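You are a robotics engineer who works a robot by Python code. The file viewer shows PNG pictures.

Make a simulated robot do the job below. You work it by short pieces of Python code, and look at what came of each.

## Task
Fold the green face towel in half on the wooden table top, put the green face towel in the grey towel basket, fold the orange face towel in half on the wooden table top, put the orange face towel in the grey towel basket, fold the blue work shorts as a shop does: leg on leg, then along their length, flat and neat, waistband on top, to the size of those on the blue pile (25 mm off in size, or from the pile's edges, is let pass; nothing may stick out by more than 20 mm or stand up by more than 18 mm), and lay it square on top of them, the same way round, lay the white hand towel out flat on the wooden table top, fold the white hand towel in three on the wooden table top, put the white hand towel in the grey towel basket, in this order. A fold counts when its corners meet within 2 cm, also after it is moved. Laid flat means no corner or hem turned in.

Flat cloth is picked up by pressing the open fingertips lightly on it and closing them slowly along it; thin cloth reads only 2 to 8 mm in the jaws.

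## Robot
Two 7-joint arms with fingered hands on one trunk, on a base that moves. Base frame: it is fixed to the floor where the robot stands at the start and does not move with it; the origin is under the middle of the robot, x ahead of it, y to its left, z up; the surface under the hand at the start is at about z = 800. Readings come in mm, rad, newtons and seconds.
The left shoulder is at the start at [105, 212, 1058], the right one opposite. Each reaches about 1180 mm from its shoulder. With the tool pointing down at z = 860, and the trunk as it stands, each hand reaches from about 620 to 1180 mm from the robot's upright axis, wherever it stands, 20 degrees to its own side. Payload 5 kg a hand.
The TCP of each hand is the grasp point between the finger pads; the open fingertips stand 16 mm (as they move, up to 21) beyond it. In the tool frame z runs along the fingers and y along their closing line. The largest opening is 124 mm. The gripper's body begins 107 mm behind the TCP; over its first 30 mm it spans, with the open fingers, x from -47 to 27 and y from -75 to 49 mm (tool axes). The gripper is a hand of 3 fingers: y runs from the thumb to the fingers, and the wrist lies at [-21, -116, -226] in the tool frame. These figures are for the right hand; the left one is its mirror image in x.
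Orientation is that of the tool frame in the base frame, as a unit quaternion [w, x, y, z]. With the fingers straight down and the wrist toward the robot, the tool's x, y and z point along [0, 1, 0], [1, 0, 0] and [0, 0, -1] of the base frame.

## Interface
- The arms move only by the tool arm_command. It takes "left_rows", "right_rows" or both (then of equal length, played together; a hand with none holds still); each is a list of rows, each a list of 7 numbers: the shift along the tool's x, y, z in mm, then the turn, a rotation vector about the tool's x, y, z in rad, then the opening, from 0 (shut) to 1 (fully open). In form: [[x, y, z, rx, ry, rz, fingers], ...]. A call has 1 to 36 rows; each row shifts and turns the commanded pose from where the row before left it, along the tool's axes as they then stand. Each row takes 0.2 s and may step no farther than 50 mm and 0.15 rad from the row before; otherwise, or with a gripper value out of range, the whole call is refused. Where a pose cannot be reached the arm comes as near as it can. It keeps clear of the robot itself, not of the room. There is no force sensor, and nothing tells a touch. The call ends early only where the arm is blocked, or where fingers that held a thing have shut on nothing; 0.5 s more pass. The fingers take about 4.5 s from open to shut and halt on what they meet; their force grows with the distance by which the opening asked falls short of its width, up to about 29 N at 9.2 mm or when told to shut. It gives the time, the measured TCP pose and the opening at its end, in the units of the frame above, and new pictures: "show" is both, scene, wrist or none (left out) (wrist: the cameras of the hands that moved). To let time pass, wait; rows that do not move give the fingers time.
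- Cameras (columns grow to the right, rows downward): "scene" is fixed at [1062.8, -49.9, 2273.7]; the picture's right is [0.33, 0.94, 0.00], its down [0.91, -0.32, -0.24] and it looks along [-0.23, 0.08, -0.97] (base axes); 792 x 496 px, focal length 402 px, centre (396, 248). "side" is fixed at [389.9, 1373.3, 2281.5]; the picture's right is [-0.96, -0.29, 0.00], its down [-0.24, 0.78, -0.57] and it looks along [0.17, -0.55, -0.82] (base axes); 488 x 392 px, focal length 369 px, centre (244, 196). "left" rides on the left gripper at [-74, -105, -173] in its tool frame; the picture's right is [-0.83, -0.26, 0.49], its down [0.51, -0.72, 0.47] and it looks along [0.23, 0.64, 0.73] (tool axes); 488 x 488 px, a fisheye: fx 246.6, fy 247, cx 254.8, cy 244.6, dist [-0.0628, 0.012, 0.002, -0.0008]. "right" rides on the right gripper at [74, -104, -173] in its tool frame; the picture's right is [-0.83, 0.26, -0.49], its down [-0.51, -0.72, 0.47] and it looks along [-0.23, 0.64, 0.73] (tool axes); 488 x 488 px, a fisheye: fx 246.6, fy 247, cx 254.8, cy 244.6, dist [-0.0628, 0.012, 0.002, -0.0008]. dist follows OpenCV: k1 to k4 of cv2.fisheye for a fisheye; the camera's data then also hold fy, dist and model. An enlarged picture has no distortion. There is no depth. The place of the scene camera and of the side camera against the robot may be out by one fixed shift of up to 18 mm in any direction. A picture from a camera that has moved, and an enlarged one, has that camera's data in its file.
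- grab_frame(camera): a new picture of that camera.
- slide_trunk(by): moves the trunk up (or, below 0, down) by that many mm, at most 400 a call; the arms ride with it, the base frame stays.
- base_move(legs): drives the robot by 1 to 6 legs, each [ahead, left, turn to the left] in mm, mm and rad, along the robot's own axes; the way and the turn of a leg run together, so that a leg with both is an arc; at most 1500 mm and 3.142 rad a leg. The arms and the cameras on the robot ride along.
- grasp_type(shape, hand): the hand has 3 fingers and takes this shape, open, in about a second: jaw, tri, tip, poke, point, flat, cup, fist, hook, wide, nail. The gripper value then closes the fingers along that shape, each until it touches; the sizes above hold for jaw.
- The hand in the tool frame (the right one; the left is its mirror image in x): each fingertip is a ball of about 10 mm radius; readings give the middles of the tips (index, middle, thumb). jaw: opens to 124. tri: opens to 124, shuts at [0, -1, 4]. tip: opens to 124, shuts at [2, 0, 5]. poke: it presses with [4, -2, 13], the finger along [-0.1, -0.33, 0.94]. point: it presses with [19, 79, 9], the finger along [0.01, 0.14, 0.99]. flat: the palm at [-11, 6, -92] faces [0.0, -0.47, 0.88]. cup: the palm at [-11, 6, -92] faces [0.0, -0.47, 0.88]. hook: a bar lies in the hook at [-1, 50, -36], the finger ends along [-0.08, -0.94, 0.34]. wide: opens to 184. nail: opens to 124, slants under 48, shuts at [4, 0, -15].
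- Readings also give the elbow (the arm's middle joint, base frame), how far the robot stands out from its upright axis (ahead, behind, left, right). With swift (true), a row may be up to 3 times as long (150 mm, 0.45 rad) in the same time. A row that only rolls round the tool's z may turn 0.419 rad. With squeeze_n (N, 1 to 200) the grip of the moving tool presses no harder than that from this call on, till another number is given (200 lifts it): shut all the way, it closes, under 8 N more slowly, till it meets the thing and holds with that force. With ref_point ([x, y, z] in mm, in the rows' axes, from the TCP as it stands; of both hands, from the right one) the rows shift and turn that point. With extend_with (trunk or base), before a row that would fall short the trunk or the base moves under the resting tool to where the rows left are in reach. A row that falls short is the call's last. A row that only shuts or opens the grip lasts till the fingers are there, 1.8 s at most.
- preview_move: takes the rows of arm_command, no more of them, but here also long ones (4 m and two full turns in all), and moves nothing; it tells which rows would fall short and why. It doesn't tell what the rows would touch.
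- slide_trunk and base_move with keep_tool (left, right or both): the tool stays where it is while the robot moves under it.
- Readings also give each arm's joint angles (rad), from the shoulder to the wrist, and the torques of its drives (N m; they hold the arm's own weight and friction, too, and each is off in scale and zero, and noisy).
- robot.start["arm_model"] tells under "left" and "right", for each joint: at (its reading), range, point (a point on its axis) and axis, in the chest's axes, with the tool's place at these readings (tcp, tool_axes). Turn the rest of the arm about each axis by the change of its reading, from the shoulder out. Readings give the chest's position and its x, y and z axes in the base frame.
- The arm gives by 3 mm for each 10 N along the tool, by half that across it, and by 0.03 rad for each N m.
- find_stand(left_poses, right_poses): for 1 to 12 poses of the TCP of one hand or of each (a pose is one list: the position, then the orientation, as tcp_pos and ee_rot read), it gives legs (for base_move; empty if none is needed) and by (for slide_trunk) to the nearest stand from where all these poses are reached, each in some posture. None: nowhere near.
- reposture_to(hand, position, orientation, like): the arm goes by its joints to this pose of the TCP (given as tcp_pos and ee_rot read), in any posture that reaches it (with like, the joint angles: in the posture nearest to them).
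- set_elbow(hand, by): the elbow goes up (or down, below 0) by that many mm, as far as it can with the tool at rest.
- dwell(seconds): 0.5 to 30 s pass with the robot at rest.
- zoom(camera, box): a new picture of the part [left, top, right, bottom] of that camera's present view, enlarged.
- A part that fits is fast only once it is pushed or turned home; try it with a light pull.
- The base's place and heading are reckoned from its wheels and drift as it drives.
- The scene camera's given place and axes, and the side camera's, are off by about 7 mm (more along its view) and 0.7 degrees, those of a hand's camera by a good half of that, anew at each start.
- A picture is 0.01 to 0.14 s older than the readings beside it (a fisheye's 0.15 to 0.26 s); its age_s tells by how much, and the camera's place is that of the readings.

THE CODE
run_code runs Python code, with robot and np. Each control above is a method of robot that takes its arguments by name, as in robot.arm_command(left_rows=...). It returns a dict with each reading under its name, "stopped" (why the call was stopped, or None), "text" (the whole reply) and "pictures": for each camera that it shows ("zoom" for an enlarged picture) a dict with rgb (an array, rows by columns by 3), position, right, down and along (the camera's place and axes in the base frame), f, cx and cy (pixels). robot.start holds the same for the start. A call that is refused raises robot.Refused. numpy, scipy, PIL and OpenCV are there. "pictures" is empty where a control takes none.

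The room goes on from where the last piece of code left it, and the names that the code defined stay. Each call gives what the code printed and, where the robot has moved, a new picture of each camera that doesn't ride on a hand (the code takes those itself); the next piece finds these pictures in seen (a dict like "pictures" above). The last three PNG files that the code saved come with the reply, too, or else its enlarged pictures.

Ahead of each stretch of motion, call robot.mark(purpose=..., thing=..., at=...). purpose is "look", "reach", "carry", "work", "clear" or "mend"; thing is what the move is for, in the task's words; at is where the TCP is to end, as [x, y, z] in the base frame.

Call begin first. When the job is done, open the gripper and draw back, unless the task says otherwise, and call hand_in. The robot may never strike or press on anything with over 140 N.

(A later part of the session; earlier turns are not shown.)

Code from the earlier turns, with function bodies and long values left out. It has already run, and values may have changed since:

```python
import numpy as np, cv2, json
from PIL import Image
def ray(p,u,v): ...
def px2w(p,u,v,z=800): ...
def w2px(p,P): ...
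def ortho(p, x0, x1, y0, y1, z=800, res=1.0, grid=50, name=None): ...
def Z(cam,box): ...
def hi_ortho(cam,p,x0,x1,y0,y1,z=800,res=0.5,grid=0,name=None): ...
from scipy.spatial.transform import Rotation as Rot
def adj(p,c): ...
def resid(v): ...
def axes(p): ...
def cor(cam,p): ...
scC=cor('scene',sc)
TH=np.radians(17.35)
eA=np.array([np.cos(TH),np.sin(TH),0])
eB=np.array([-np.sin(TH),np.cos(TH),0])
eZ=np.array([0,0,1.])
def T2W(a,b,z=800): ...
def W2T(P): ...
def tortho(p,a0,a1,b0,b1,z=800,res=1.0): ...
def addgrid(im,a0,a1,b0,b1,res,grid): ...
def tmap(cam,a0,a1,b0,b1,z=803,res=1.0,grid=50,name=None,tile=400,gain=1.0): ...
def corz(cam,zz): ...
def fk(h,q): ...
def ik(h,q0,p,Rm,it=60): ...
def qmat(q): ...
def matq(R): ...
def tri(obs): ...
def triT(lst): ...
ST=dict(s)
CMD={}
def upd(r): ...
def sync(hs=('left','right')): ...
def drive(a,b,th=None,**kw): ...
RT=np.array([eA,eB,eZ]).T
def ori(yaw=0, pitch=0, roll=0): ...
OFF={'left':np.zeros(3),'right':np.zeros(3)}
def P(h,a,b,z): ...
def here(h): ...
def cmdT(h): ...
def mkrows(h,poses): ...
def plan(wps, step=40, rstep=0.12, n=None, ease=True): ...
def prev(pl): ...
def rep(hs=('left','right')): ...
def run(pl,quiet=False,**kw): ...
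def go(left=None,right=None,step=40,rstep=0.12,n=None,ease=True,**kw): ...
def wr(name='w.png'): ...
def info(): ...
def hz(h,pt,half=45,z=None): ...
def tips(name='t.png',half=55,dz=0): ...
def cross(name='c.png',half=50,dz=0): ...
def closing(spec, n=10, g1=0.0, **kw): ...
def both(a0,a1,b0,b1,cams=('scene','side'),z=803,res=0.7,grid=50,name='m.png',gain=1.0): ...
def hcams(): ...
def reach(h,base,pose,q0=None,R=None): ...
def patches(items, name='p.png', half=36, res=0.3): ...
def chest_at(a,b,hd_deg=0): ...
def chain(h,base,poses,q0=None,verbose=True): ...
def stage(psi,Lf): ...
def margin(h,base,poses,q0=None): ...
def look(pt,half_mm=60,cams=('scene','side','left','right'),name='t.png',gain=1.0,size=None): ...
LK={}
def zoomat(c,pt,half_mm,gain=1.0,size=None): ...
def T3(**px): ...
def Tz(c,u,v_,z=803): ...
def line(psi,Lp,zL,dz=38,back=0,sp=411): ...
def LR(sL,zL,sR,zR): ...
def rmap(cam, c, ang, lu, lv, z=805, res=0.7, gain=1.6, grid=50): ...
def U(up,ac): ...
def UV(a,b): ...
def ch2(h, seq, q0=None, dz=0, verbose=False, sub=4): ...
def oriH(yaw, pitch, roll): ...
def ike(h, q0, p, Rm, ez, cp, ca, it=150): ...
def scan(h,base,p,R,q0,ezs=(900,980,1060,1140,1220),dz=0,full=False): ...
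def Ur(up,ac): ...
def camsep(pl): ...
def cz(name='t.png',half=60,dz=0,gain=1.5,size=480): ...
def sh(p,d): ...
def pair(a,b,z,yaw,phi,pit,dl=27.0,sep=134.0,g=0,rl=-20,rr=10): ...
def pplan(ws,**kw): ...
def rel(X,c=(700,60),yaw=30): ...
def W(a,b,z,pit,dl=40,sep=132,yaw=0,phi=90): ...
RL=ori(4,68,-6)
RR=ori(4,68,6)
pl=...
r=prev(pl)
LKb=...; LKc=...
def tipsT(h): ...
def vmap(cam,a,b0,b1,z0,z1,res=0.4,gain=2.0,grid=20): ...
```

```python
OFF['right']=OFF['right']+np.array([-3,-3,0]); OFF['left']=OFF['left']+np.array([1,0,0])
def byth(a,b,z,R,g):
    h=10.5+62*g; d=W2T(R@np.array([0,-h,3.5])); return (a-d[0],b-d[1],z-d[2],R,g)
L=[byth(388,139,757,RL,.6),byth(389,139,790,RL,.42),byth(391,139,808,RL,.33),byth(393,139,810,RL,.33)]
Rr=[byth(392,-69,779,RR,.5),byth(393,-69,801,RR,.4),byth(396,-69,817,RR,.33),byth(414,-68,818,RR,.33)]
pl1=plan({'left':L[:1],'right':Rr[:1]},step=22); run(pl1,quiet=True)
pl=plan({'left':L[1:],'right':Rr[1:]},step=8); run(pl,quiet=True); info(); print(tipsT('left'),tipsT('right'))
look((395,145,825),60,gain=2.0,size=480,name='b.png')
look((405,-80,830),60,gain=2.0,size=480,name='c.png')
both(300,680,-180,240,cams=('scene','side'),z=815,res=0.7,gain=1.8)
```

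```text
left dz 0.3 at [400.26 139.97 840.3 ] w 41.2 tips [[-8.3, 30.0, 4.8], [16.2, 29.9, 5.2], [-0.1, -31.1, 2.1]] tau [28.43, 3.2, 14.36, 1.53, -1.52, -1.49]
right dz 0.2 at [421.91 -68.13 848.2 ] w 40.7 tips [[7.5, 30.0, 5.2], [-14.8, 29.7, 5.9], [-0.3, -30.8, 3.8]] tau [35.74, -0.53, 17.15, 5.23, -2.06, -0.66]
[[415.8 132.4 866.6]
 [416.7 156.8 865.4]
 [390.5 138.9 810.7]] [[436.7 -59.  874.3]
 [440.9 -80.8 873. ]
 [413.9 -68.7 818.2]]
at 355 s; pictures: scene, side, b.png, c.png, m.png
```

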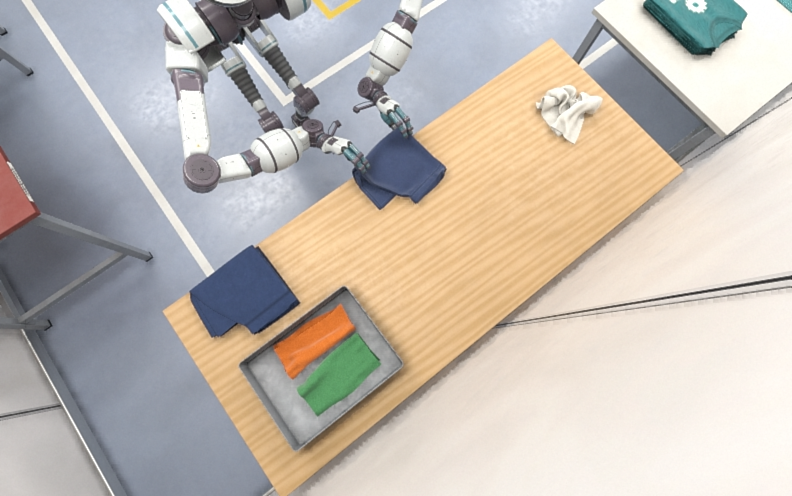

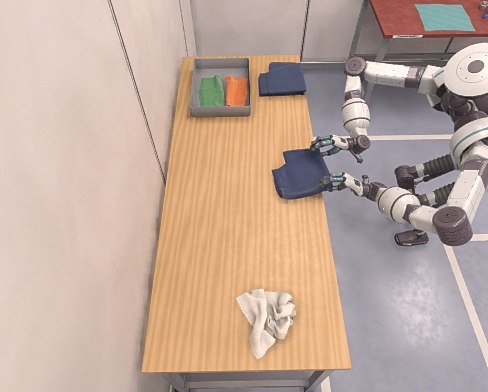

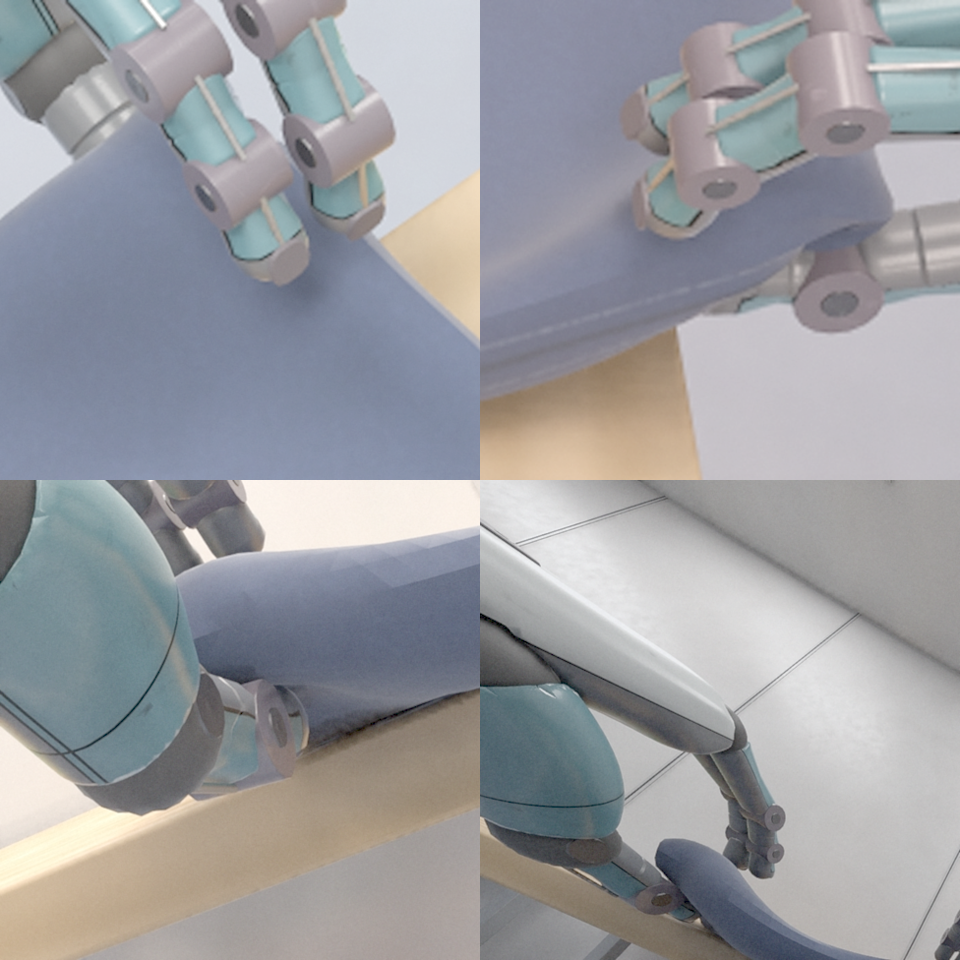

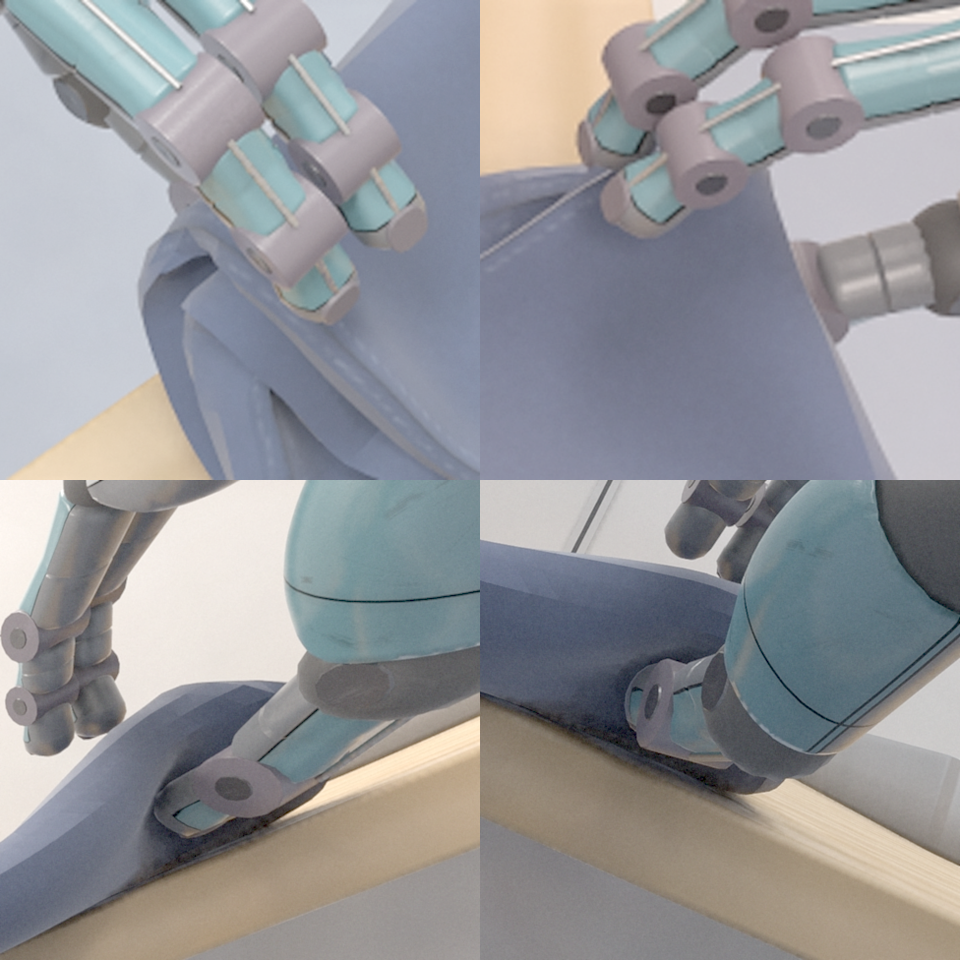

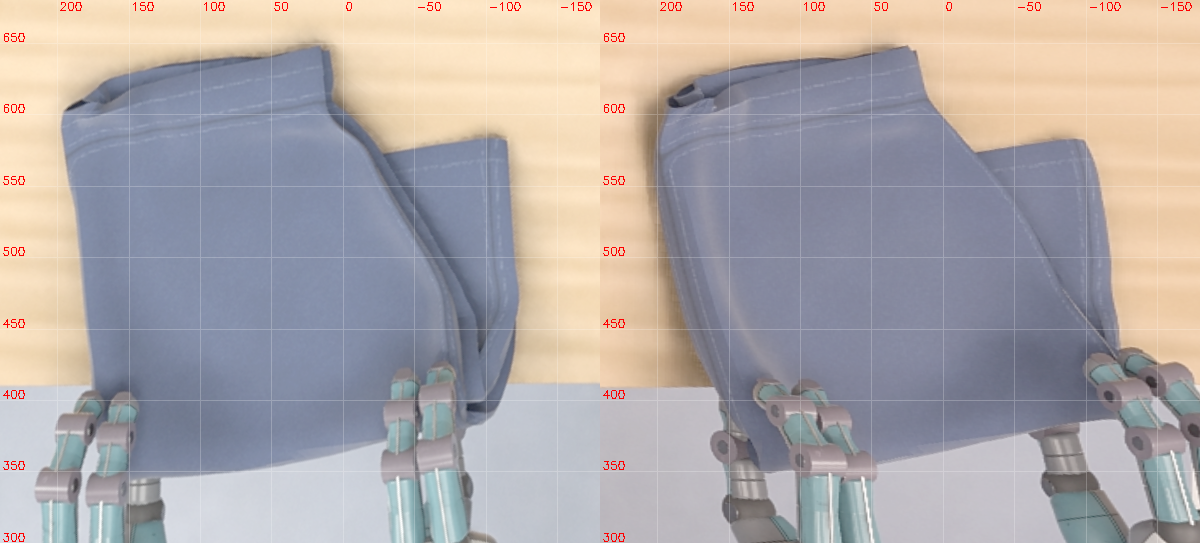

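```python
print(Tz('scene',185,308,835),Tz('scene',185,308,845),Tz('scene',170,235,850))
eL=byth(395,139,813,RL,0.08); eR=byth(422,-66,822,RR,0.08)
closing({'left':eL[:3],'right':eR[:3]},n=9,quiet=True,squeeze_n=16); info(); print(tipsT('left'),tipsT('right'))
look((392,145,825),55,gain=2.0,size=480,name='b.png')
look((415,-80,832),55,gain=2.0,size=480,name='c.png')
```

```text
[ 410.8 -102.7  835. ] [ 415.  -104.5  845. ] [399.3 -97.1 850. ]
left dz 0.3 at [397.43 138.97 828.9 ] w 0.0 tips [[-8.1, 4.8, 5.5], [15.2, 5.1, 5.2], [1.1, -16.1, 4.9]] tau [28.86, 2.25, 14.52, 2.0, -1.33, -1.48]
right dz 0.7 at [424.06 -66.29 838.3 ] w 14.7 tips [[8.4, 13.2, 3.8], [-16.0, 14.5, 3.9], [1.1, -13.5, 2.7]] tau [37.1, 0.55, 15.94, 4.7, -1.89, -0.62]
[[404.1 130.8 831.6]
 [404.5 154.1 831.1]
 [395.9 139.4 812.1]] [[431.1 -57.  849.4]
 [435.7 -81.  849.7]
 [421.3 -65.1 824.8]]
at 357 s; pictures: scene, side, b.png, c.png
```

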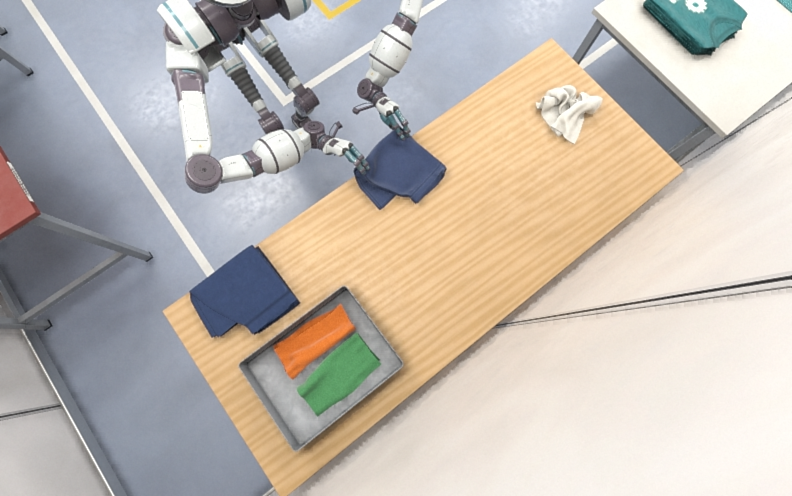

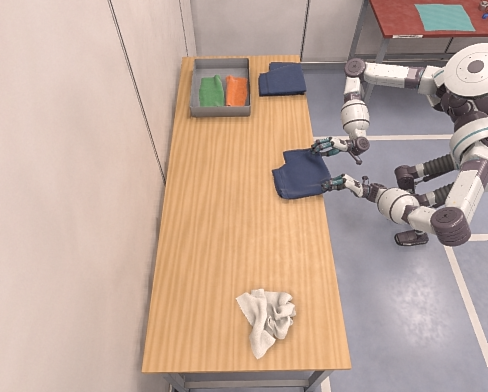

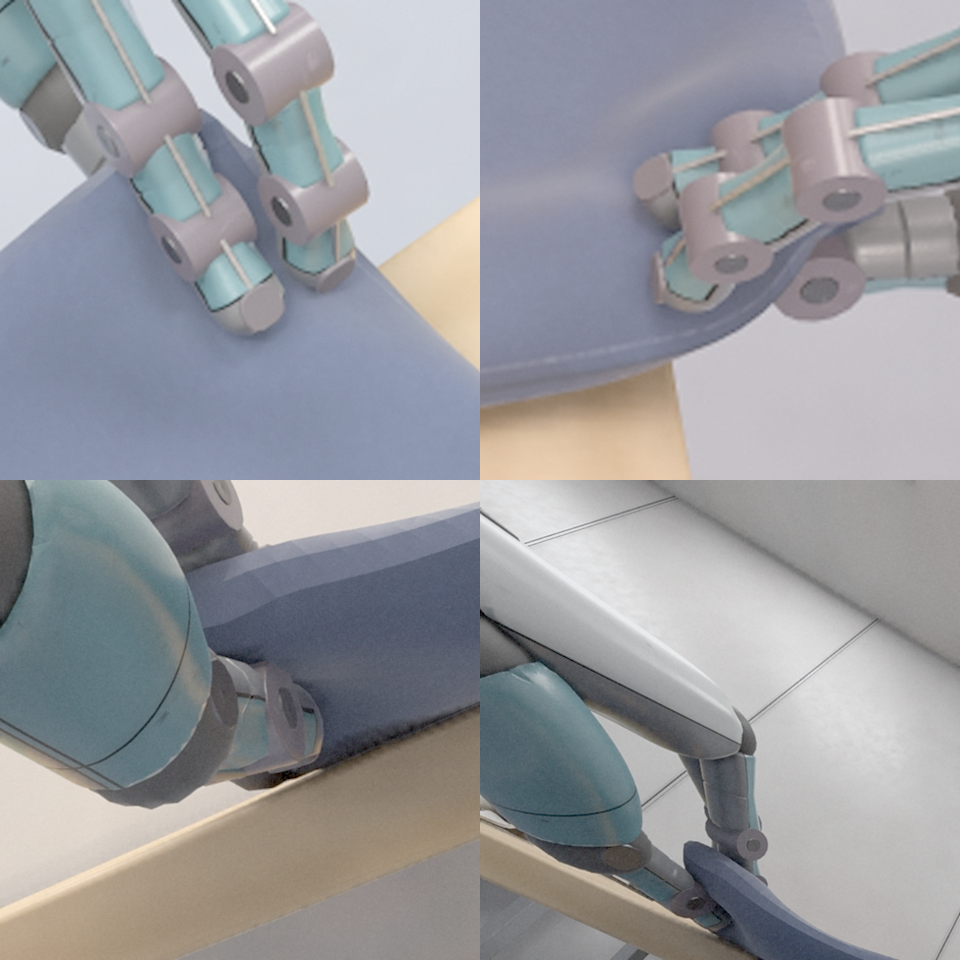

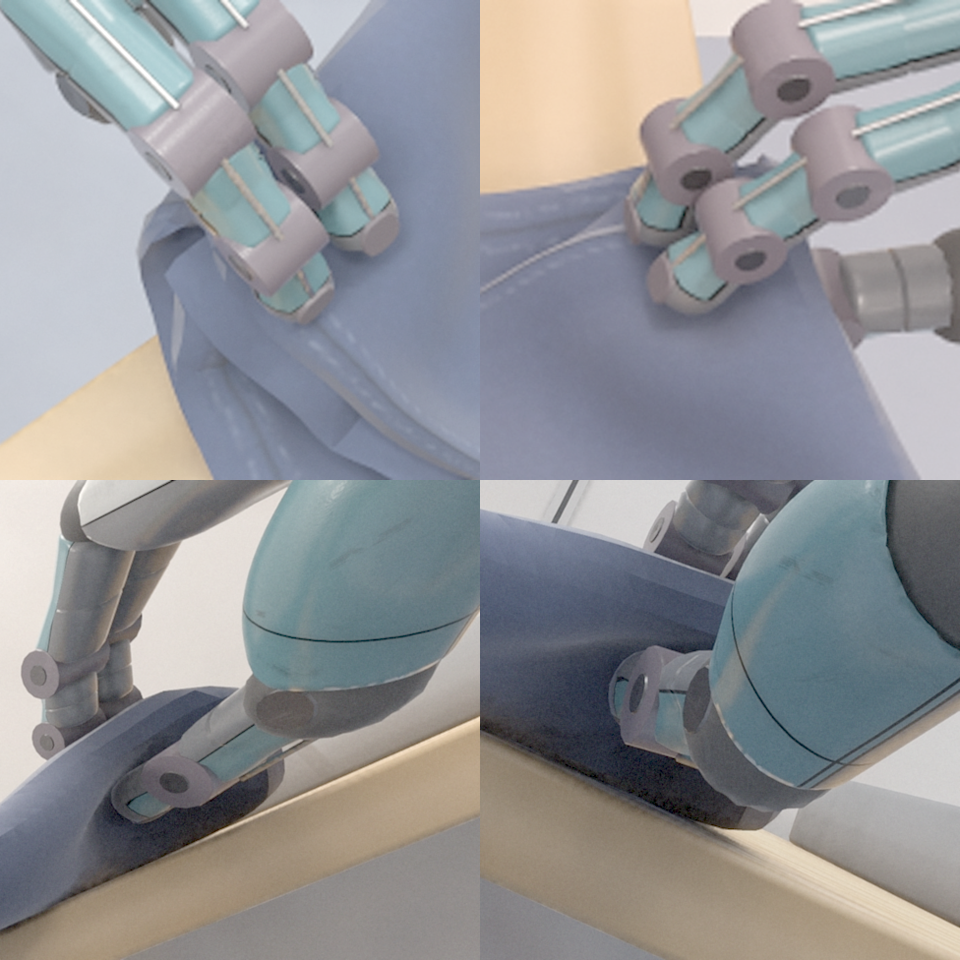

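```python
def pr(a,b,z,yaw,pit,sep=207.,g=0,dz=0,ro=6,dy=-2):
    lat=np.array([-np.sin(np.radians(yaw)),np.cos(np.radians(yaw)),0]); c=np.array([a,b,z],float)
    return (*(c+sep/2*lat+[0,0,dz/2]),ori(yaw+dy,pit,-ro),g),(*(c-sep/2*lat-[0,0,dz/2]),ori(yaw+dy,pit,ro),g)
def prp(ws,**kw):
    ps=[pr(*w) if not isinstance(w,dict) else pr(**w) for w in ws]
    return plan({'left':[p[0] for p in ps],'right':[p[1] for p in ps]},**kw)
robot.mark(purpose='carry',thing='blue work shorts (onto the blue pile)',at=T2W(460,-797,848).tolist())
pl=prp([(425,37,890,7,55),(490,38,980,6,38),(565,38,1045,4,25),(590,38,1088,2.5,20)],step=24)
print(camsep(pl)); r=prev(pl)
if 'every row is in reach' in r['text']:
    run(pl); info(); wr()
    look((590,36,960),190,gain=1.8,size=620)
```

```text
[98, 97, 97, 97, 97, 97, 97, 97, 97, 97, 97, 97, 97, 97, 97, 97, 97]
17 rows: every row is in reach
left fingertips at the last pose, as now bent (base frame): [[521.0, 290.0, 1085.0], [514.0, 312.0, 1085.0], [500.0, 293.0, 1078.0]]
right fingertips at the last pose, as now bent (base frame): [[592.0, 112.0, 1095.0], [602.0, 91.0, 1093.0], [571.0, 98.0, 1087.0]]
t 361.1
left at [ 584.95  140.94 1088.9 ] cmd [ 585.49  141.4  1088.  ] w 0.0 q [-0.12  2.42  0.81  1.6   1.35 -0.63  1.09]
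right at [ 593.88  -66.33 1088.6 ] cmd [ 594.51  -65.4  1088.  ] w 8.4 q [ 2.56  0.43 -1.62  1.48  1.   -1.14  1.22]
left dz 0.9 at [ 584.95  140.94 1088.9 ] w 0.0 tips [[-8.3, 4.2, 4.5], [15.3, 3.5, 4.0], [1.1, -16.9, 4.7]] tau [38.26, 11.73, 17.13, -14.95, -0.75, 1.79]
right dz 0.6 at [ 593.88  -66.33 1088.6 ] w 8.4 tips [[8.9, 11.6, 3.3], [-16.8, 12.1, 3.5], [1.0, -14.2, 2.5]] tau [46.28, -1.1, 17.05, -4.55, -1.69, 1.07]
at 362 s; pictures: scene, side, w.png, t.png
```

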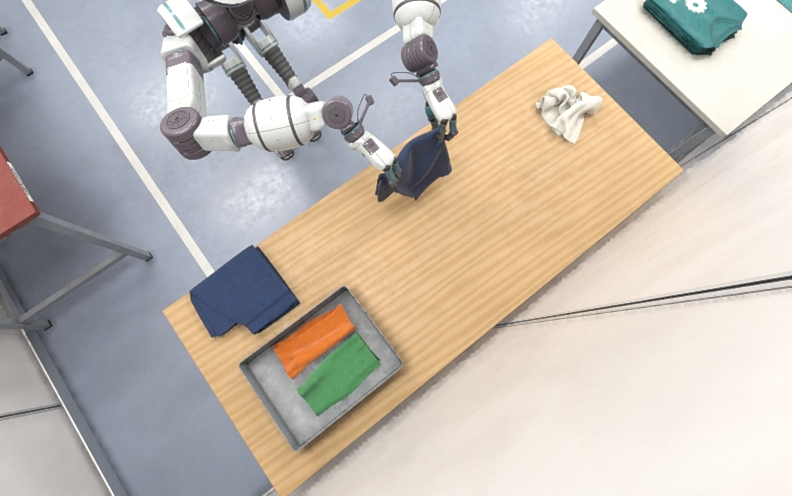

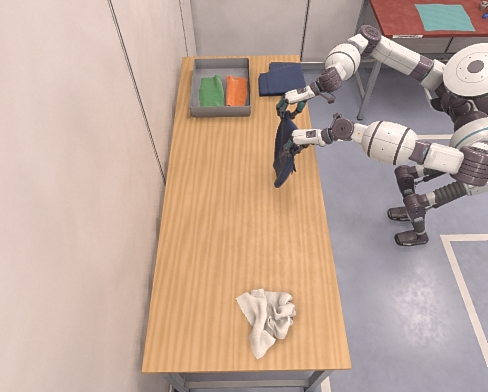

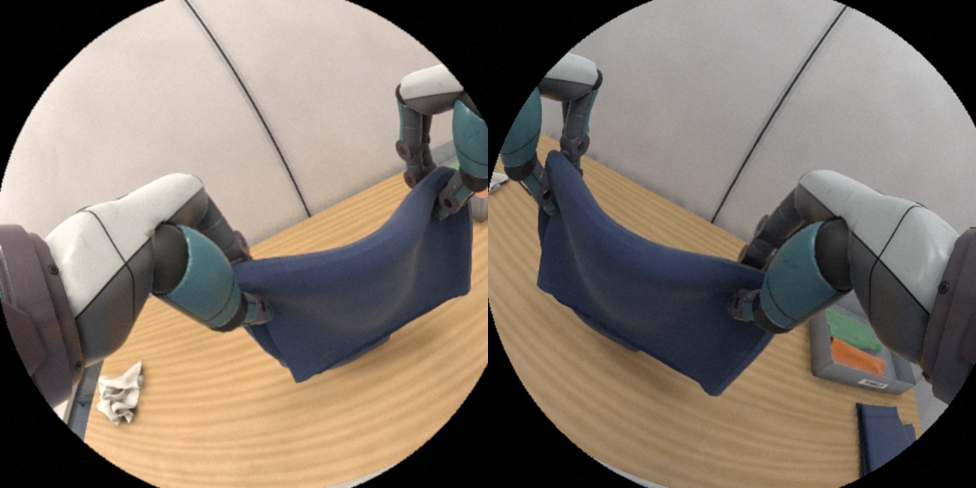

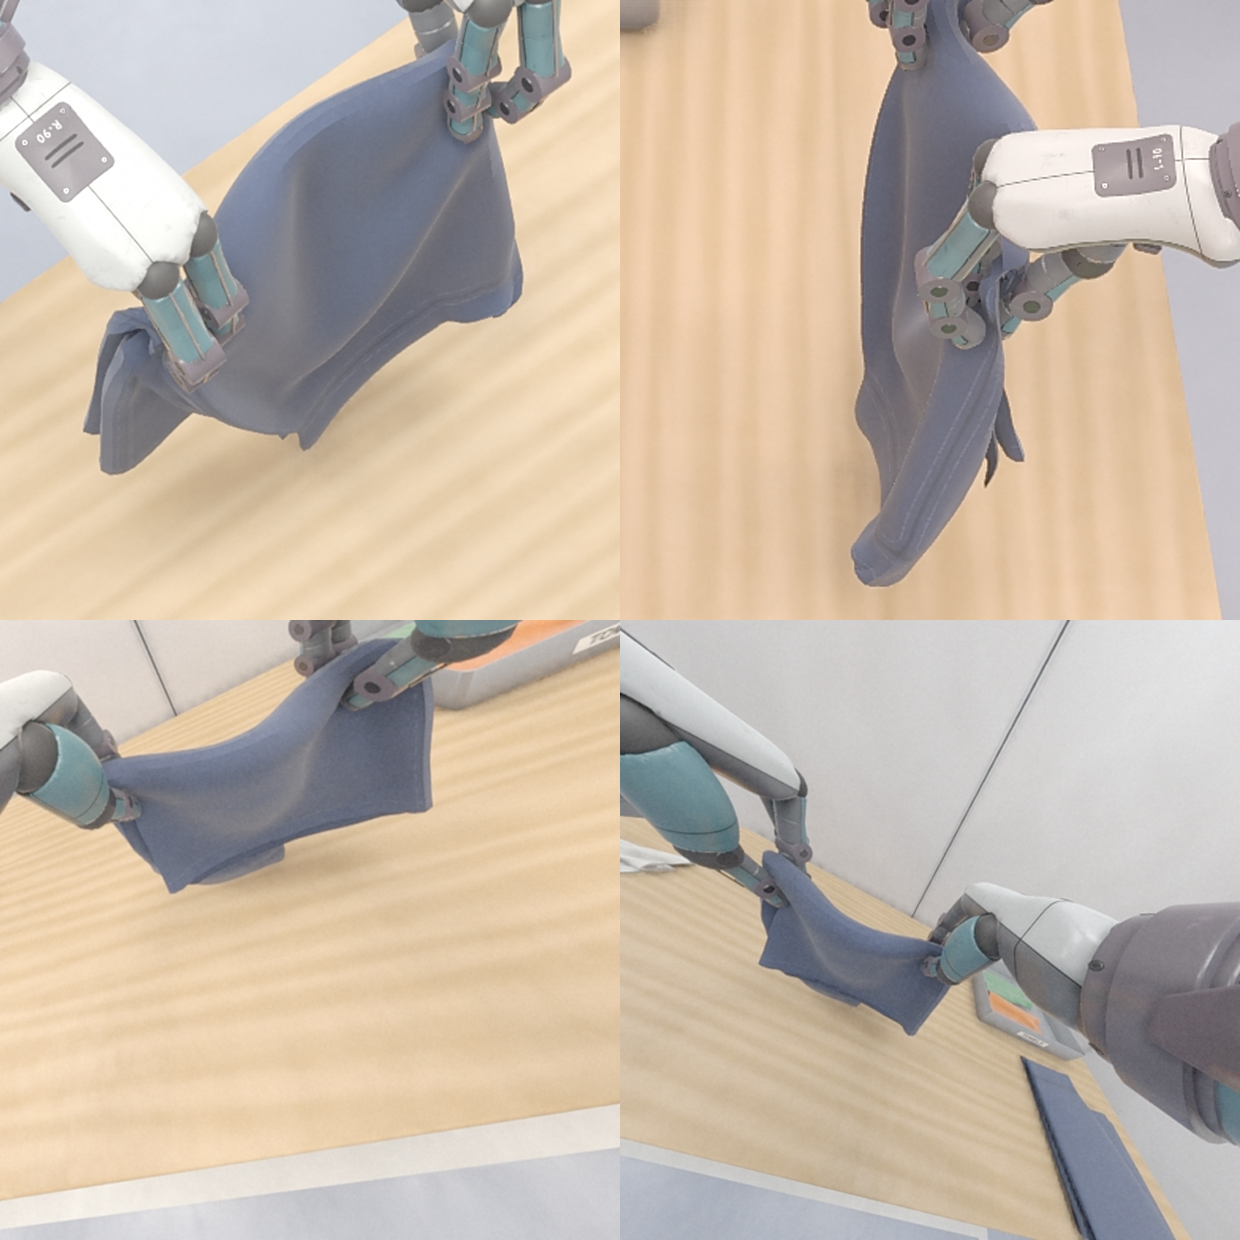

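```python
for px,z in (((150,258),0),((48,326),0),((38,215),800),((0,238),800),((0,140),800)):
    print(px,W2T(px2w(scC,*px,z)).round())
print(ST['stands out'])
for bs in [(-270,-790,0),(-290,-810,0),(-310,-830,0),(-290,-780,-3)]:
    out=[]
    for k,h in enumerate(('left','right')):
        d=np.array([bs[0]+372,bs[1]+114,0]); seq=[(bs,tuple(np.array(here(h))+d),CMD[h][1])]
        for w in [(700,-693,1070,2.5,20),(690,-693,1040,2.5,20),(570,-693,950,2.5,32),(457,-693,848,2.5,48),(400,-693,855,2.5,48)]:
            x=pr(*w,sep=211)[k]; seq.append((bs,x[:3],x[3]))
        w1,q=ch2(h,seq[:3]); w2,q=ch2(h,seq[2:5],q); w3,q=ch2(h,seq[4:],q); out+=[w1,w2,w3]
    print(bs,np.round(out,2))
```

```text
(150, 258) [ -224. -1197.     0.]
(48, 326) [ -226. -1834.     0.]
(38, 215) [ -194. -1159.   800.]
(0, 238) [ -197. -1313.   800.]
(0, 140) [ -574. -1141.   800.]
[1010.0, 300.0, 610.0, 460.0]
(-270, -790, 0) [ 0.14  0.12 -0.05  0.41  0.21  0.08]
(-290, -810, 0) [0.14 0.14 0.04 0.41 0.27 0.14]
(-310, -830, 0) [0.14 0.14 0.09 0.41 0.33 0.2 ]
(-290, -780, -3) [ 0.15  0.14 -0.03  0.42  0.27  0.14]
at 362 s; pictures: none, as the robot has not moved
```

```python
r=drive(-305,-810,TH); info()
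patches([('left',405,-569,822),('right',405,-569,822),('left',416,-843,822),('right',416,-843,822),('scene',405,-569,822),('scene',416,-843,822),('left',406,-300,800),('right',410,-920,800)],name='p.png')
wr(); look((660,-660,940),190,gain=1.8,size=620,cams=('scene','side'))
```

```text
base [-308.47 -801.58] -0.21856192558838833 None
left dz 0.0 at [ 650.59 -551.02 1088.1 ] w 0.0 tips [[-8.3, 4.2, 4.5], [15.3, 3.5, 4.0], [1.1, -16.9, 4.7]] tau [37.9, 11.97, 17.32, -14.38, -0.75, 1.73]
right dz 0.0 at [ 658.66 -758.02 1087.7 ] w 8.4 tips [[8.9, 11.6, 3.3], [-16.8, 12.1, 3.5], [1.0, -14.2, 2.5]] tau [46.78, -2.31, 17.52, -6.06, -1.63, 1.08]
at 371 s; pictures: scene, side, p.png, w.png, t.png
```

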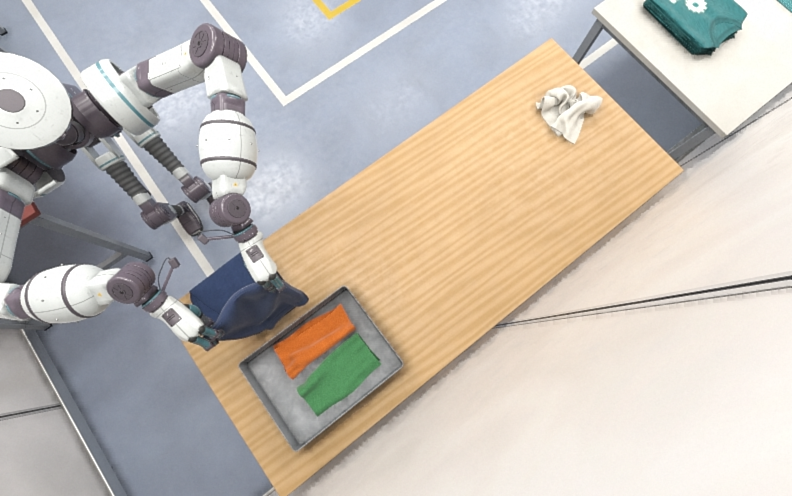

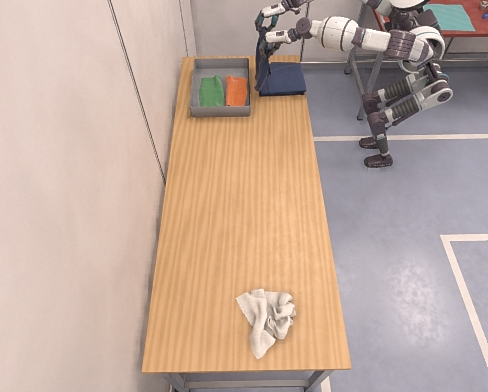

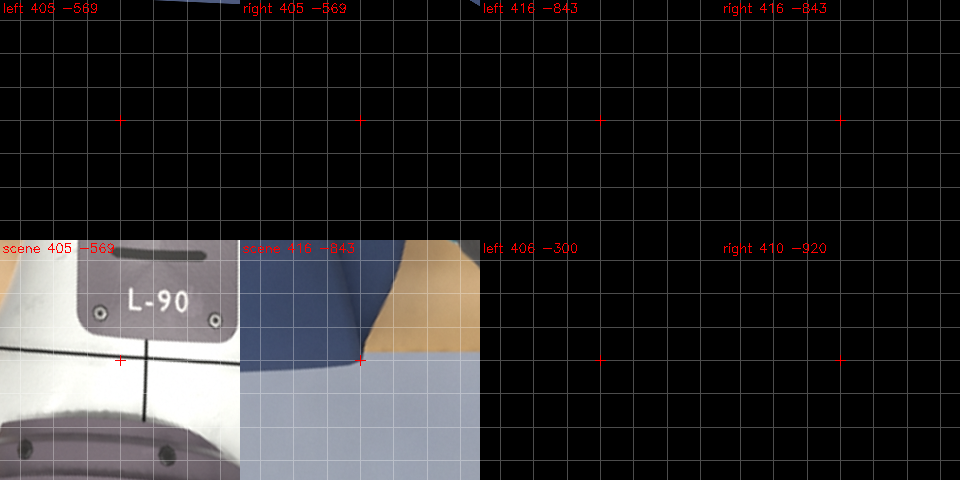

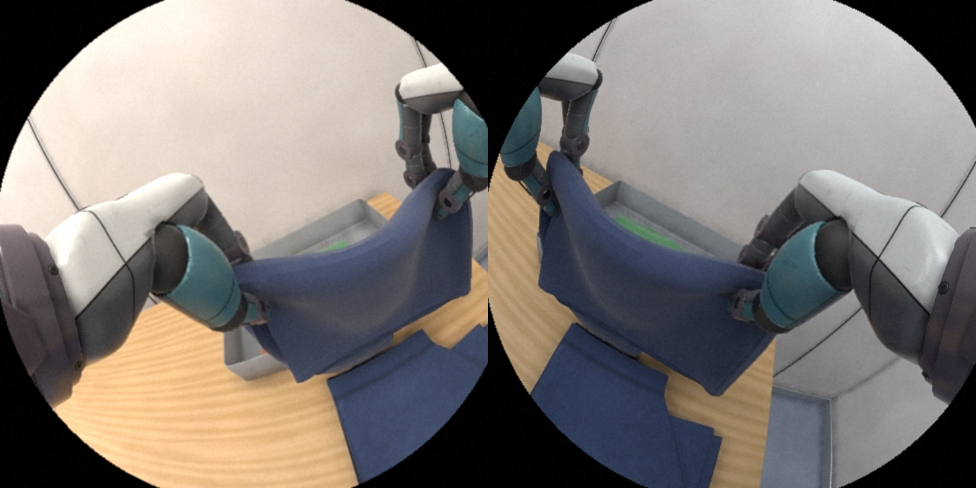

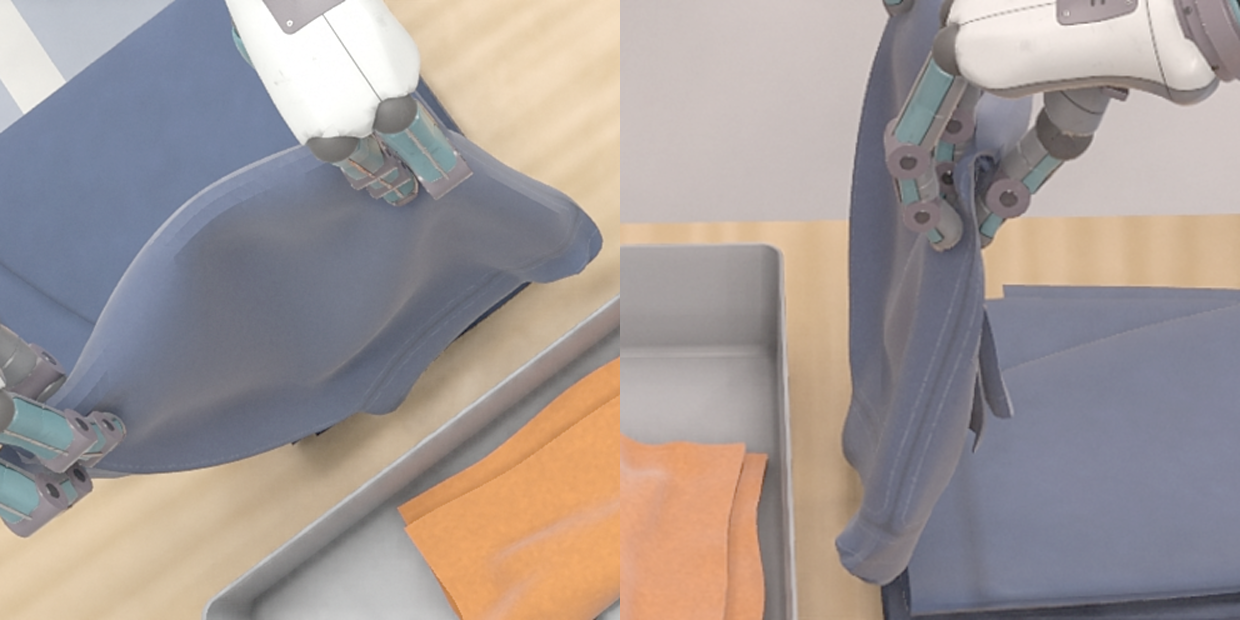

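```python
print('wL',T3(scene=(592,255),side=(228,565)),'wR',T3(scene=(385,408),side=(228,455)))
patches([('left',674,-552,822),('right',674,-552,822),('left',680,-745,822),('right',680,-745,822),('left',617,-847,819),('right',617,-847,819),('left',605,-864,813),('right',605,-864,813)],name='p.png')
```

```text
wL (array([ 714.6, -521.3,  878.1]), [0.5, 0.5]) wR (array([ 707.2, -680.4,  831.1]), [1.6, 1.6])
at 371 s; pictures: p.png
```

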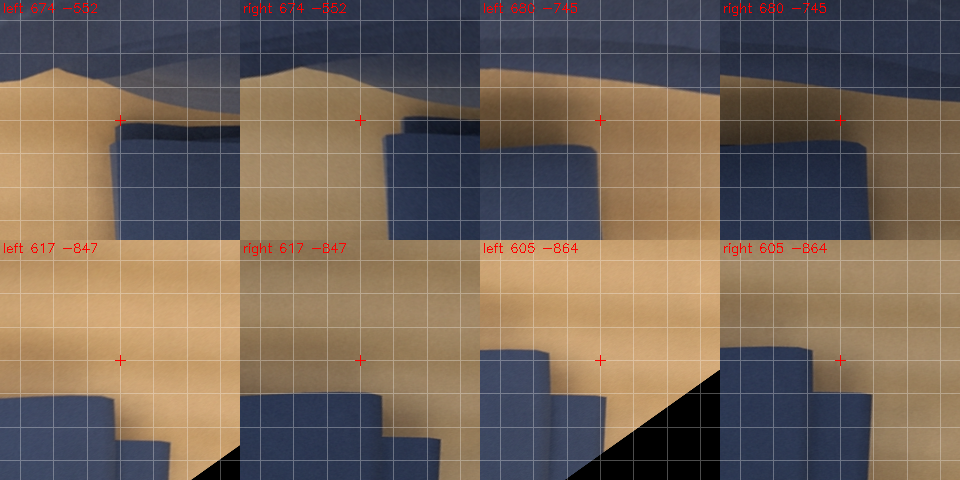

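```python
OFF['left']=OFF['left']+np.array([8,2,0]); OFF['right']=OFF['right']+np.array([7,3,0]); print(here('left'),here('right'))
look((645,-545,965),55,gain=2.2,size=480,name='a.png'); LKa=dict(LK)
look((655,-800,935),70,gain=2.2,size=480,name='b.png'); LKb=dict(LK)
```

```text
[ 658.59 -549.02 1088.1 ] [ 665.66 -755.02 1087.7 ]
at 371 s; pictures: a.png, b.png
```

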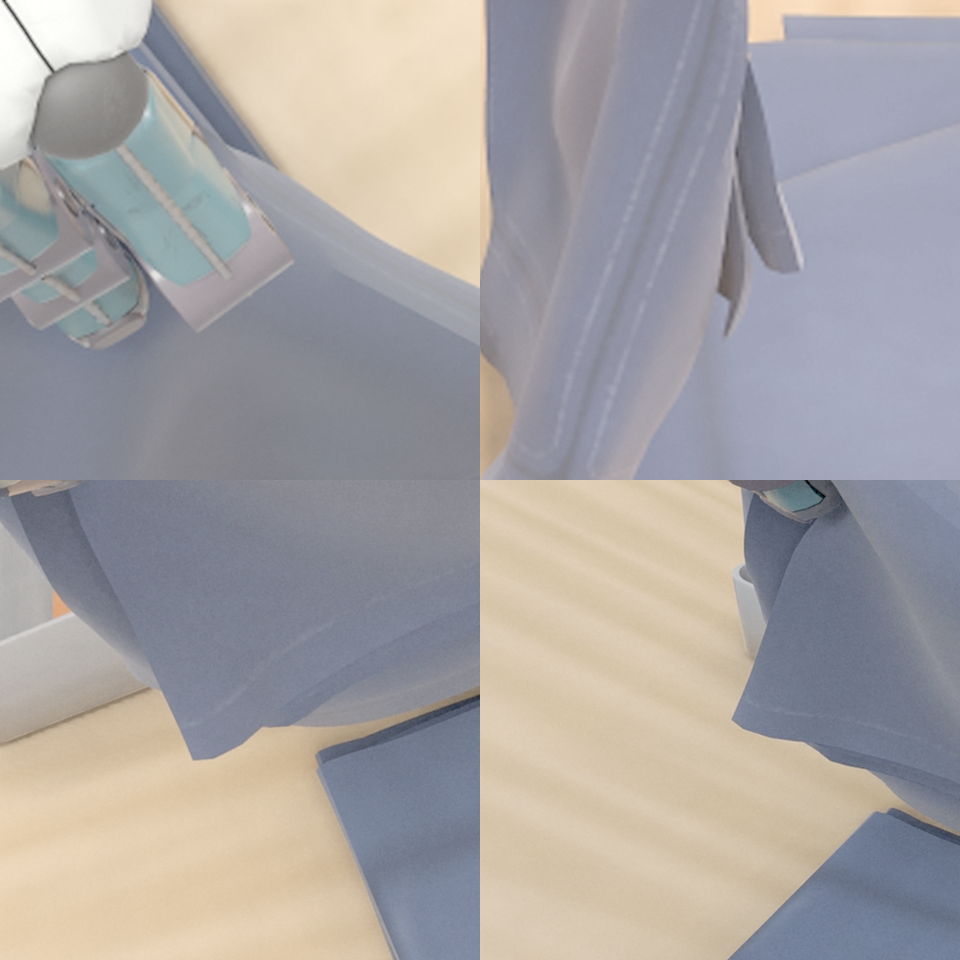

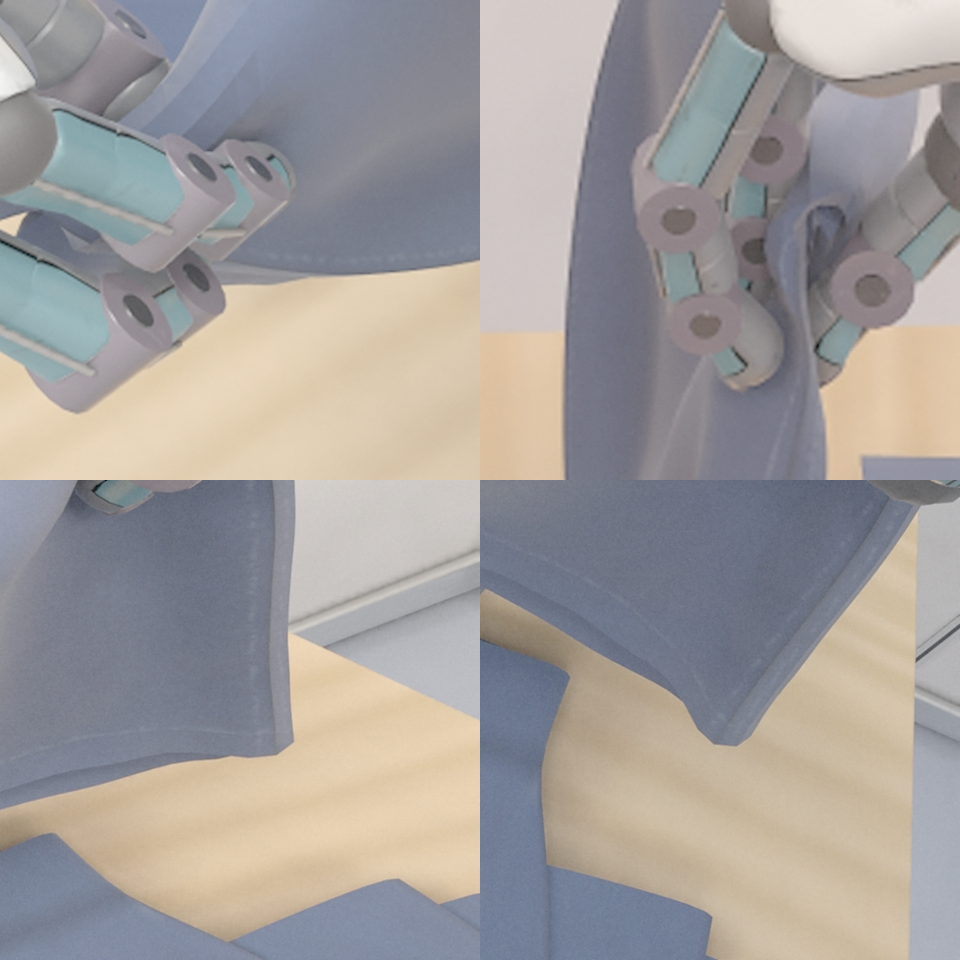

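```python
LK.update(LKa); print('inner near',T3(side=(321,268),left=(193,279),right=(253,240)), 'inner far',Tz('side',247,336,950))
LK.update(LKb); print('outer near',T3(left=(277,275),right=(230,264)),T3(left=(293,262),right=(258,265)))
```

```text
inner near (array([ 625.5, -537. ,  964.3]), [1.1, 3.6, 3.5]) inner far [ 645.6 -527.1  950. ]
outer near (array([ 633.9, -799.5,  918.1]), [0.3, 0.3]) (array([ 640. , -813.5,  910.9]), [0.1, 0.1])
at 371 s; pictures: none, as the robot has not moved
```

```python
def pr(a,b,z,yaw,pit,sep=207.,toe=0,g=0,dz=0,ro=6,dy=-2):
    lat=np.array([-np.sin(np.radians(yaw)),np.cos(np.radians(yaw)),0]); c=np.array([a,b,z],float)
    Rp=ori(yaw+dy,pit,0)
    def f(s): return Rp@Rot.from_euler('z',s*toe,degrees=True).as_matrix()@Rot.from_euler('y',-s*ro,degrees=True).as_matrix()
    return (*(c+sep/2*lat+[0,0,dz/2]),f(1),g),(*(c-sep/2*lat-[0,0,dz/2]),f(-1),g)
x=pr(690,-691,1080,2.5,0,212,10); print(W2T(x[0][3][:,1]),W2T(x[1][3][:,1]))
pl=prp([(686,-691,1082,2.5,24,213,12)],step=12)
print(camsep(pl)); r=prev(pl)
if 'every row is in reach' in r['text']:
    run(pl); info(); wr()
    look((680,-690,940),190,gain=1.8,size=600)
```

```text
[ 0.99 -0.17  0.  ] [0.98 0.18 0.  ]
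[102, 113, 125, 136, 145, 150]
6 rows: every row is in reach
left fingertips at the last pose, as now bent (base frame): [[820.0, -381.0, 1080.0], [817.0, -357.0, 1080.0], [800.0, -372.0, 1071.0]]
right fingertips at the last pose, as now bent (base frame): [[893.0, -560.0, 1088.0], [905.0, -581.0, 1088.0], [876.0, -579.0, 1079.0]]
t 373.4
left at [ 680.72 -583.49 1083.1 ] cmd [ 681.35 -584.6  1082.  ] w 0.0 q [-0.22  2.43  0.9   1.54  1.37 -0.53  0.86]
right at [ 690.78 -797.33 1081.1 ] cmd [ 690.65 -797.4  1082.  ] w 8.4 q [ 2.52  0.52 -1.61  1.47  1.03 -0.94  0.95]
left dz 1.1 at [ 680.72 -583.49 1083.1 ] w 0.0 tips [[-8.3, 4.2, 4.5], [14.6, 2.7, 4.2], [1.1, -16.9, 4.7]] tau [40.05, 9.73, 17.83, -14.0, -0.46, 1.96]
right dz -0.9 at [ 690.78 -797.33 1081.1 ] w 8.4 tips [[8.9, 11.6, 3.3], [-16.8, 12.1, 3.5], [1.6, -13.1, 3.6]] tau [48.54, -2.13, 17.46, -3.23, -1.41, 1.19]
at 374 s; pictures: scene, side, w.png, t.png
```

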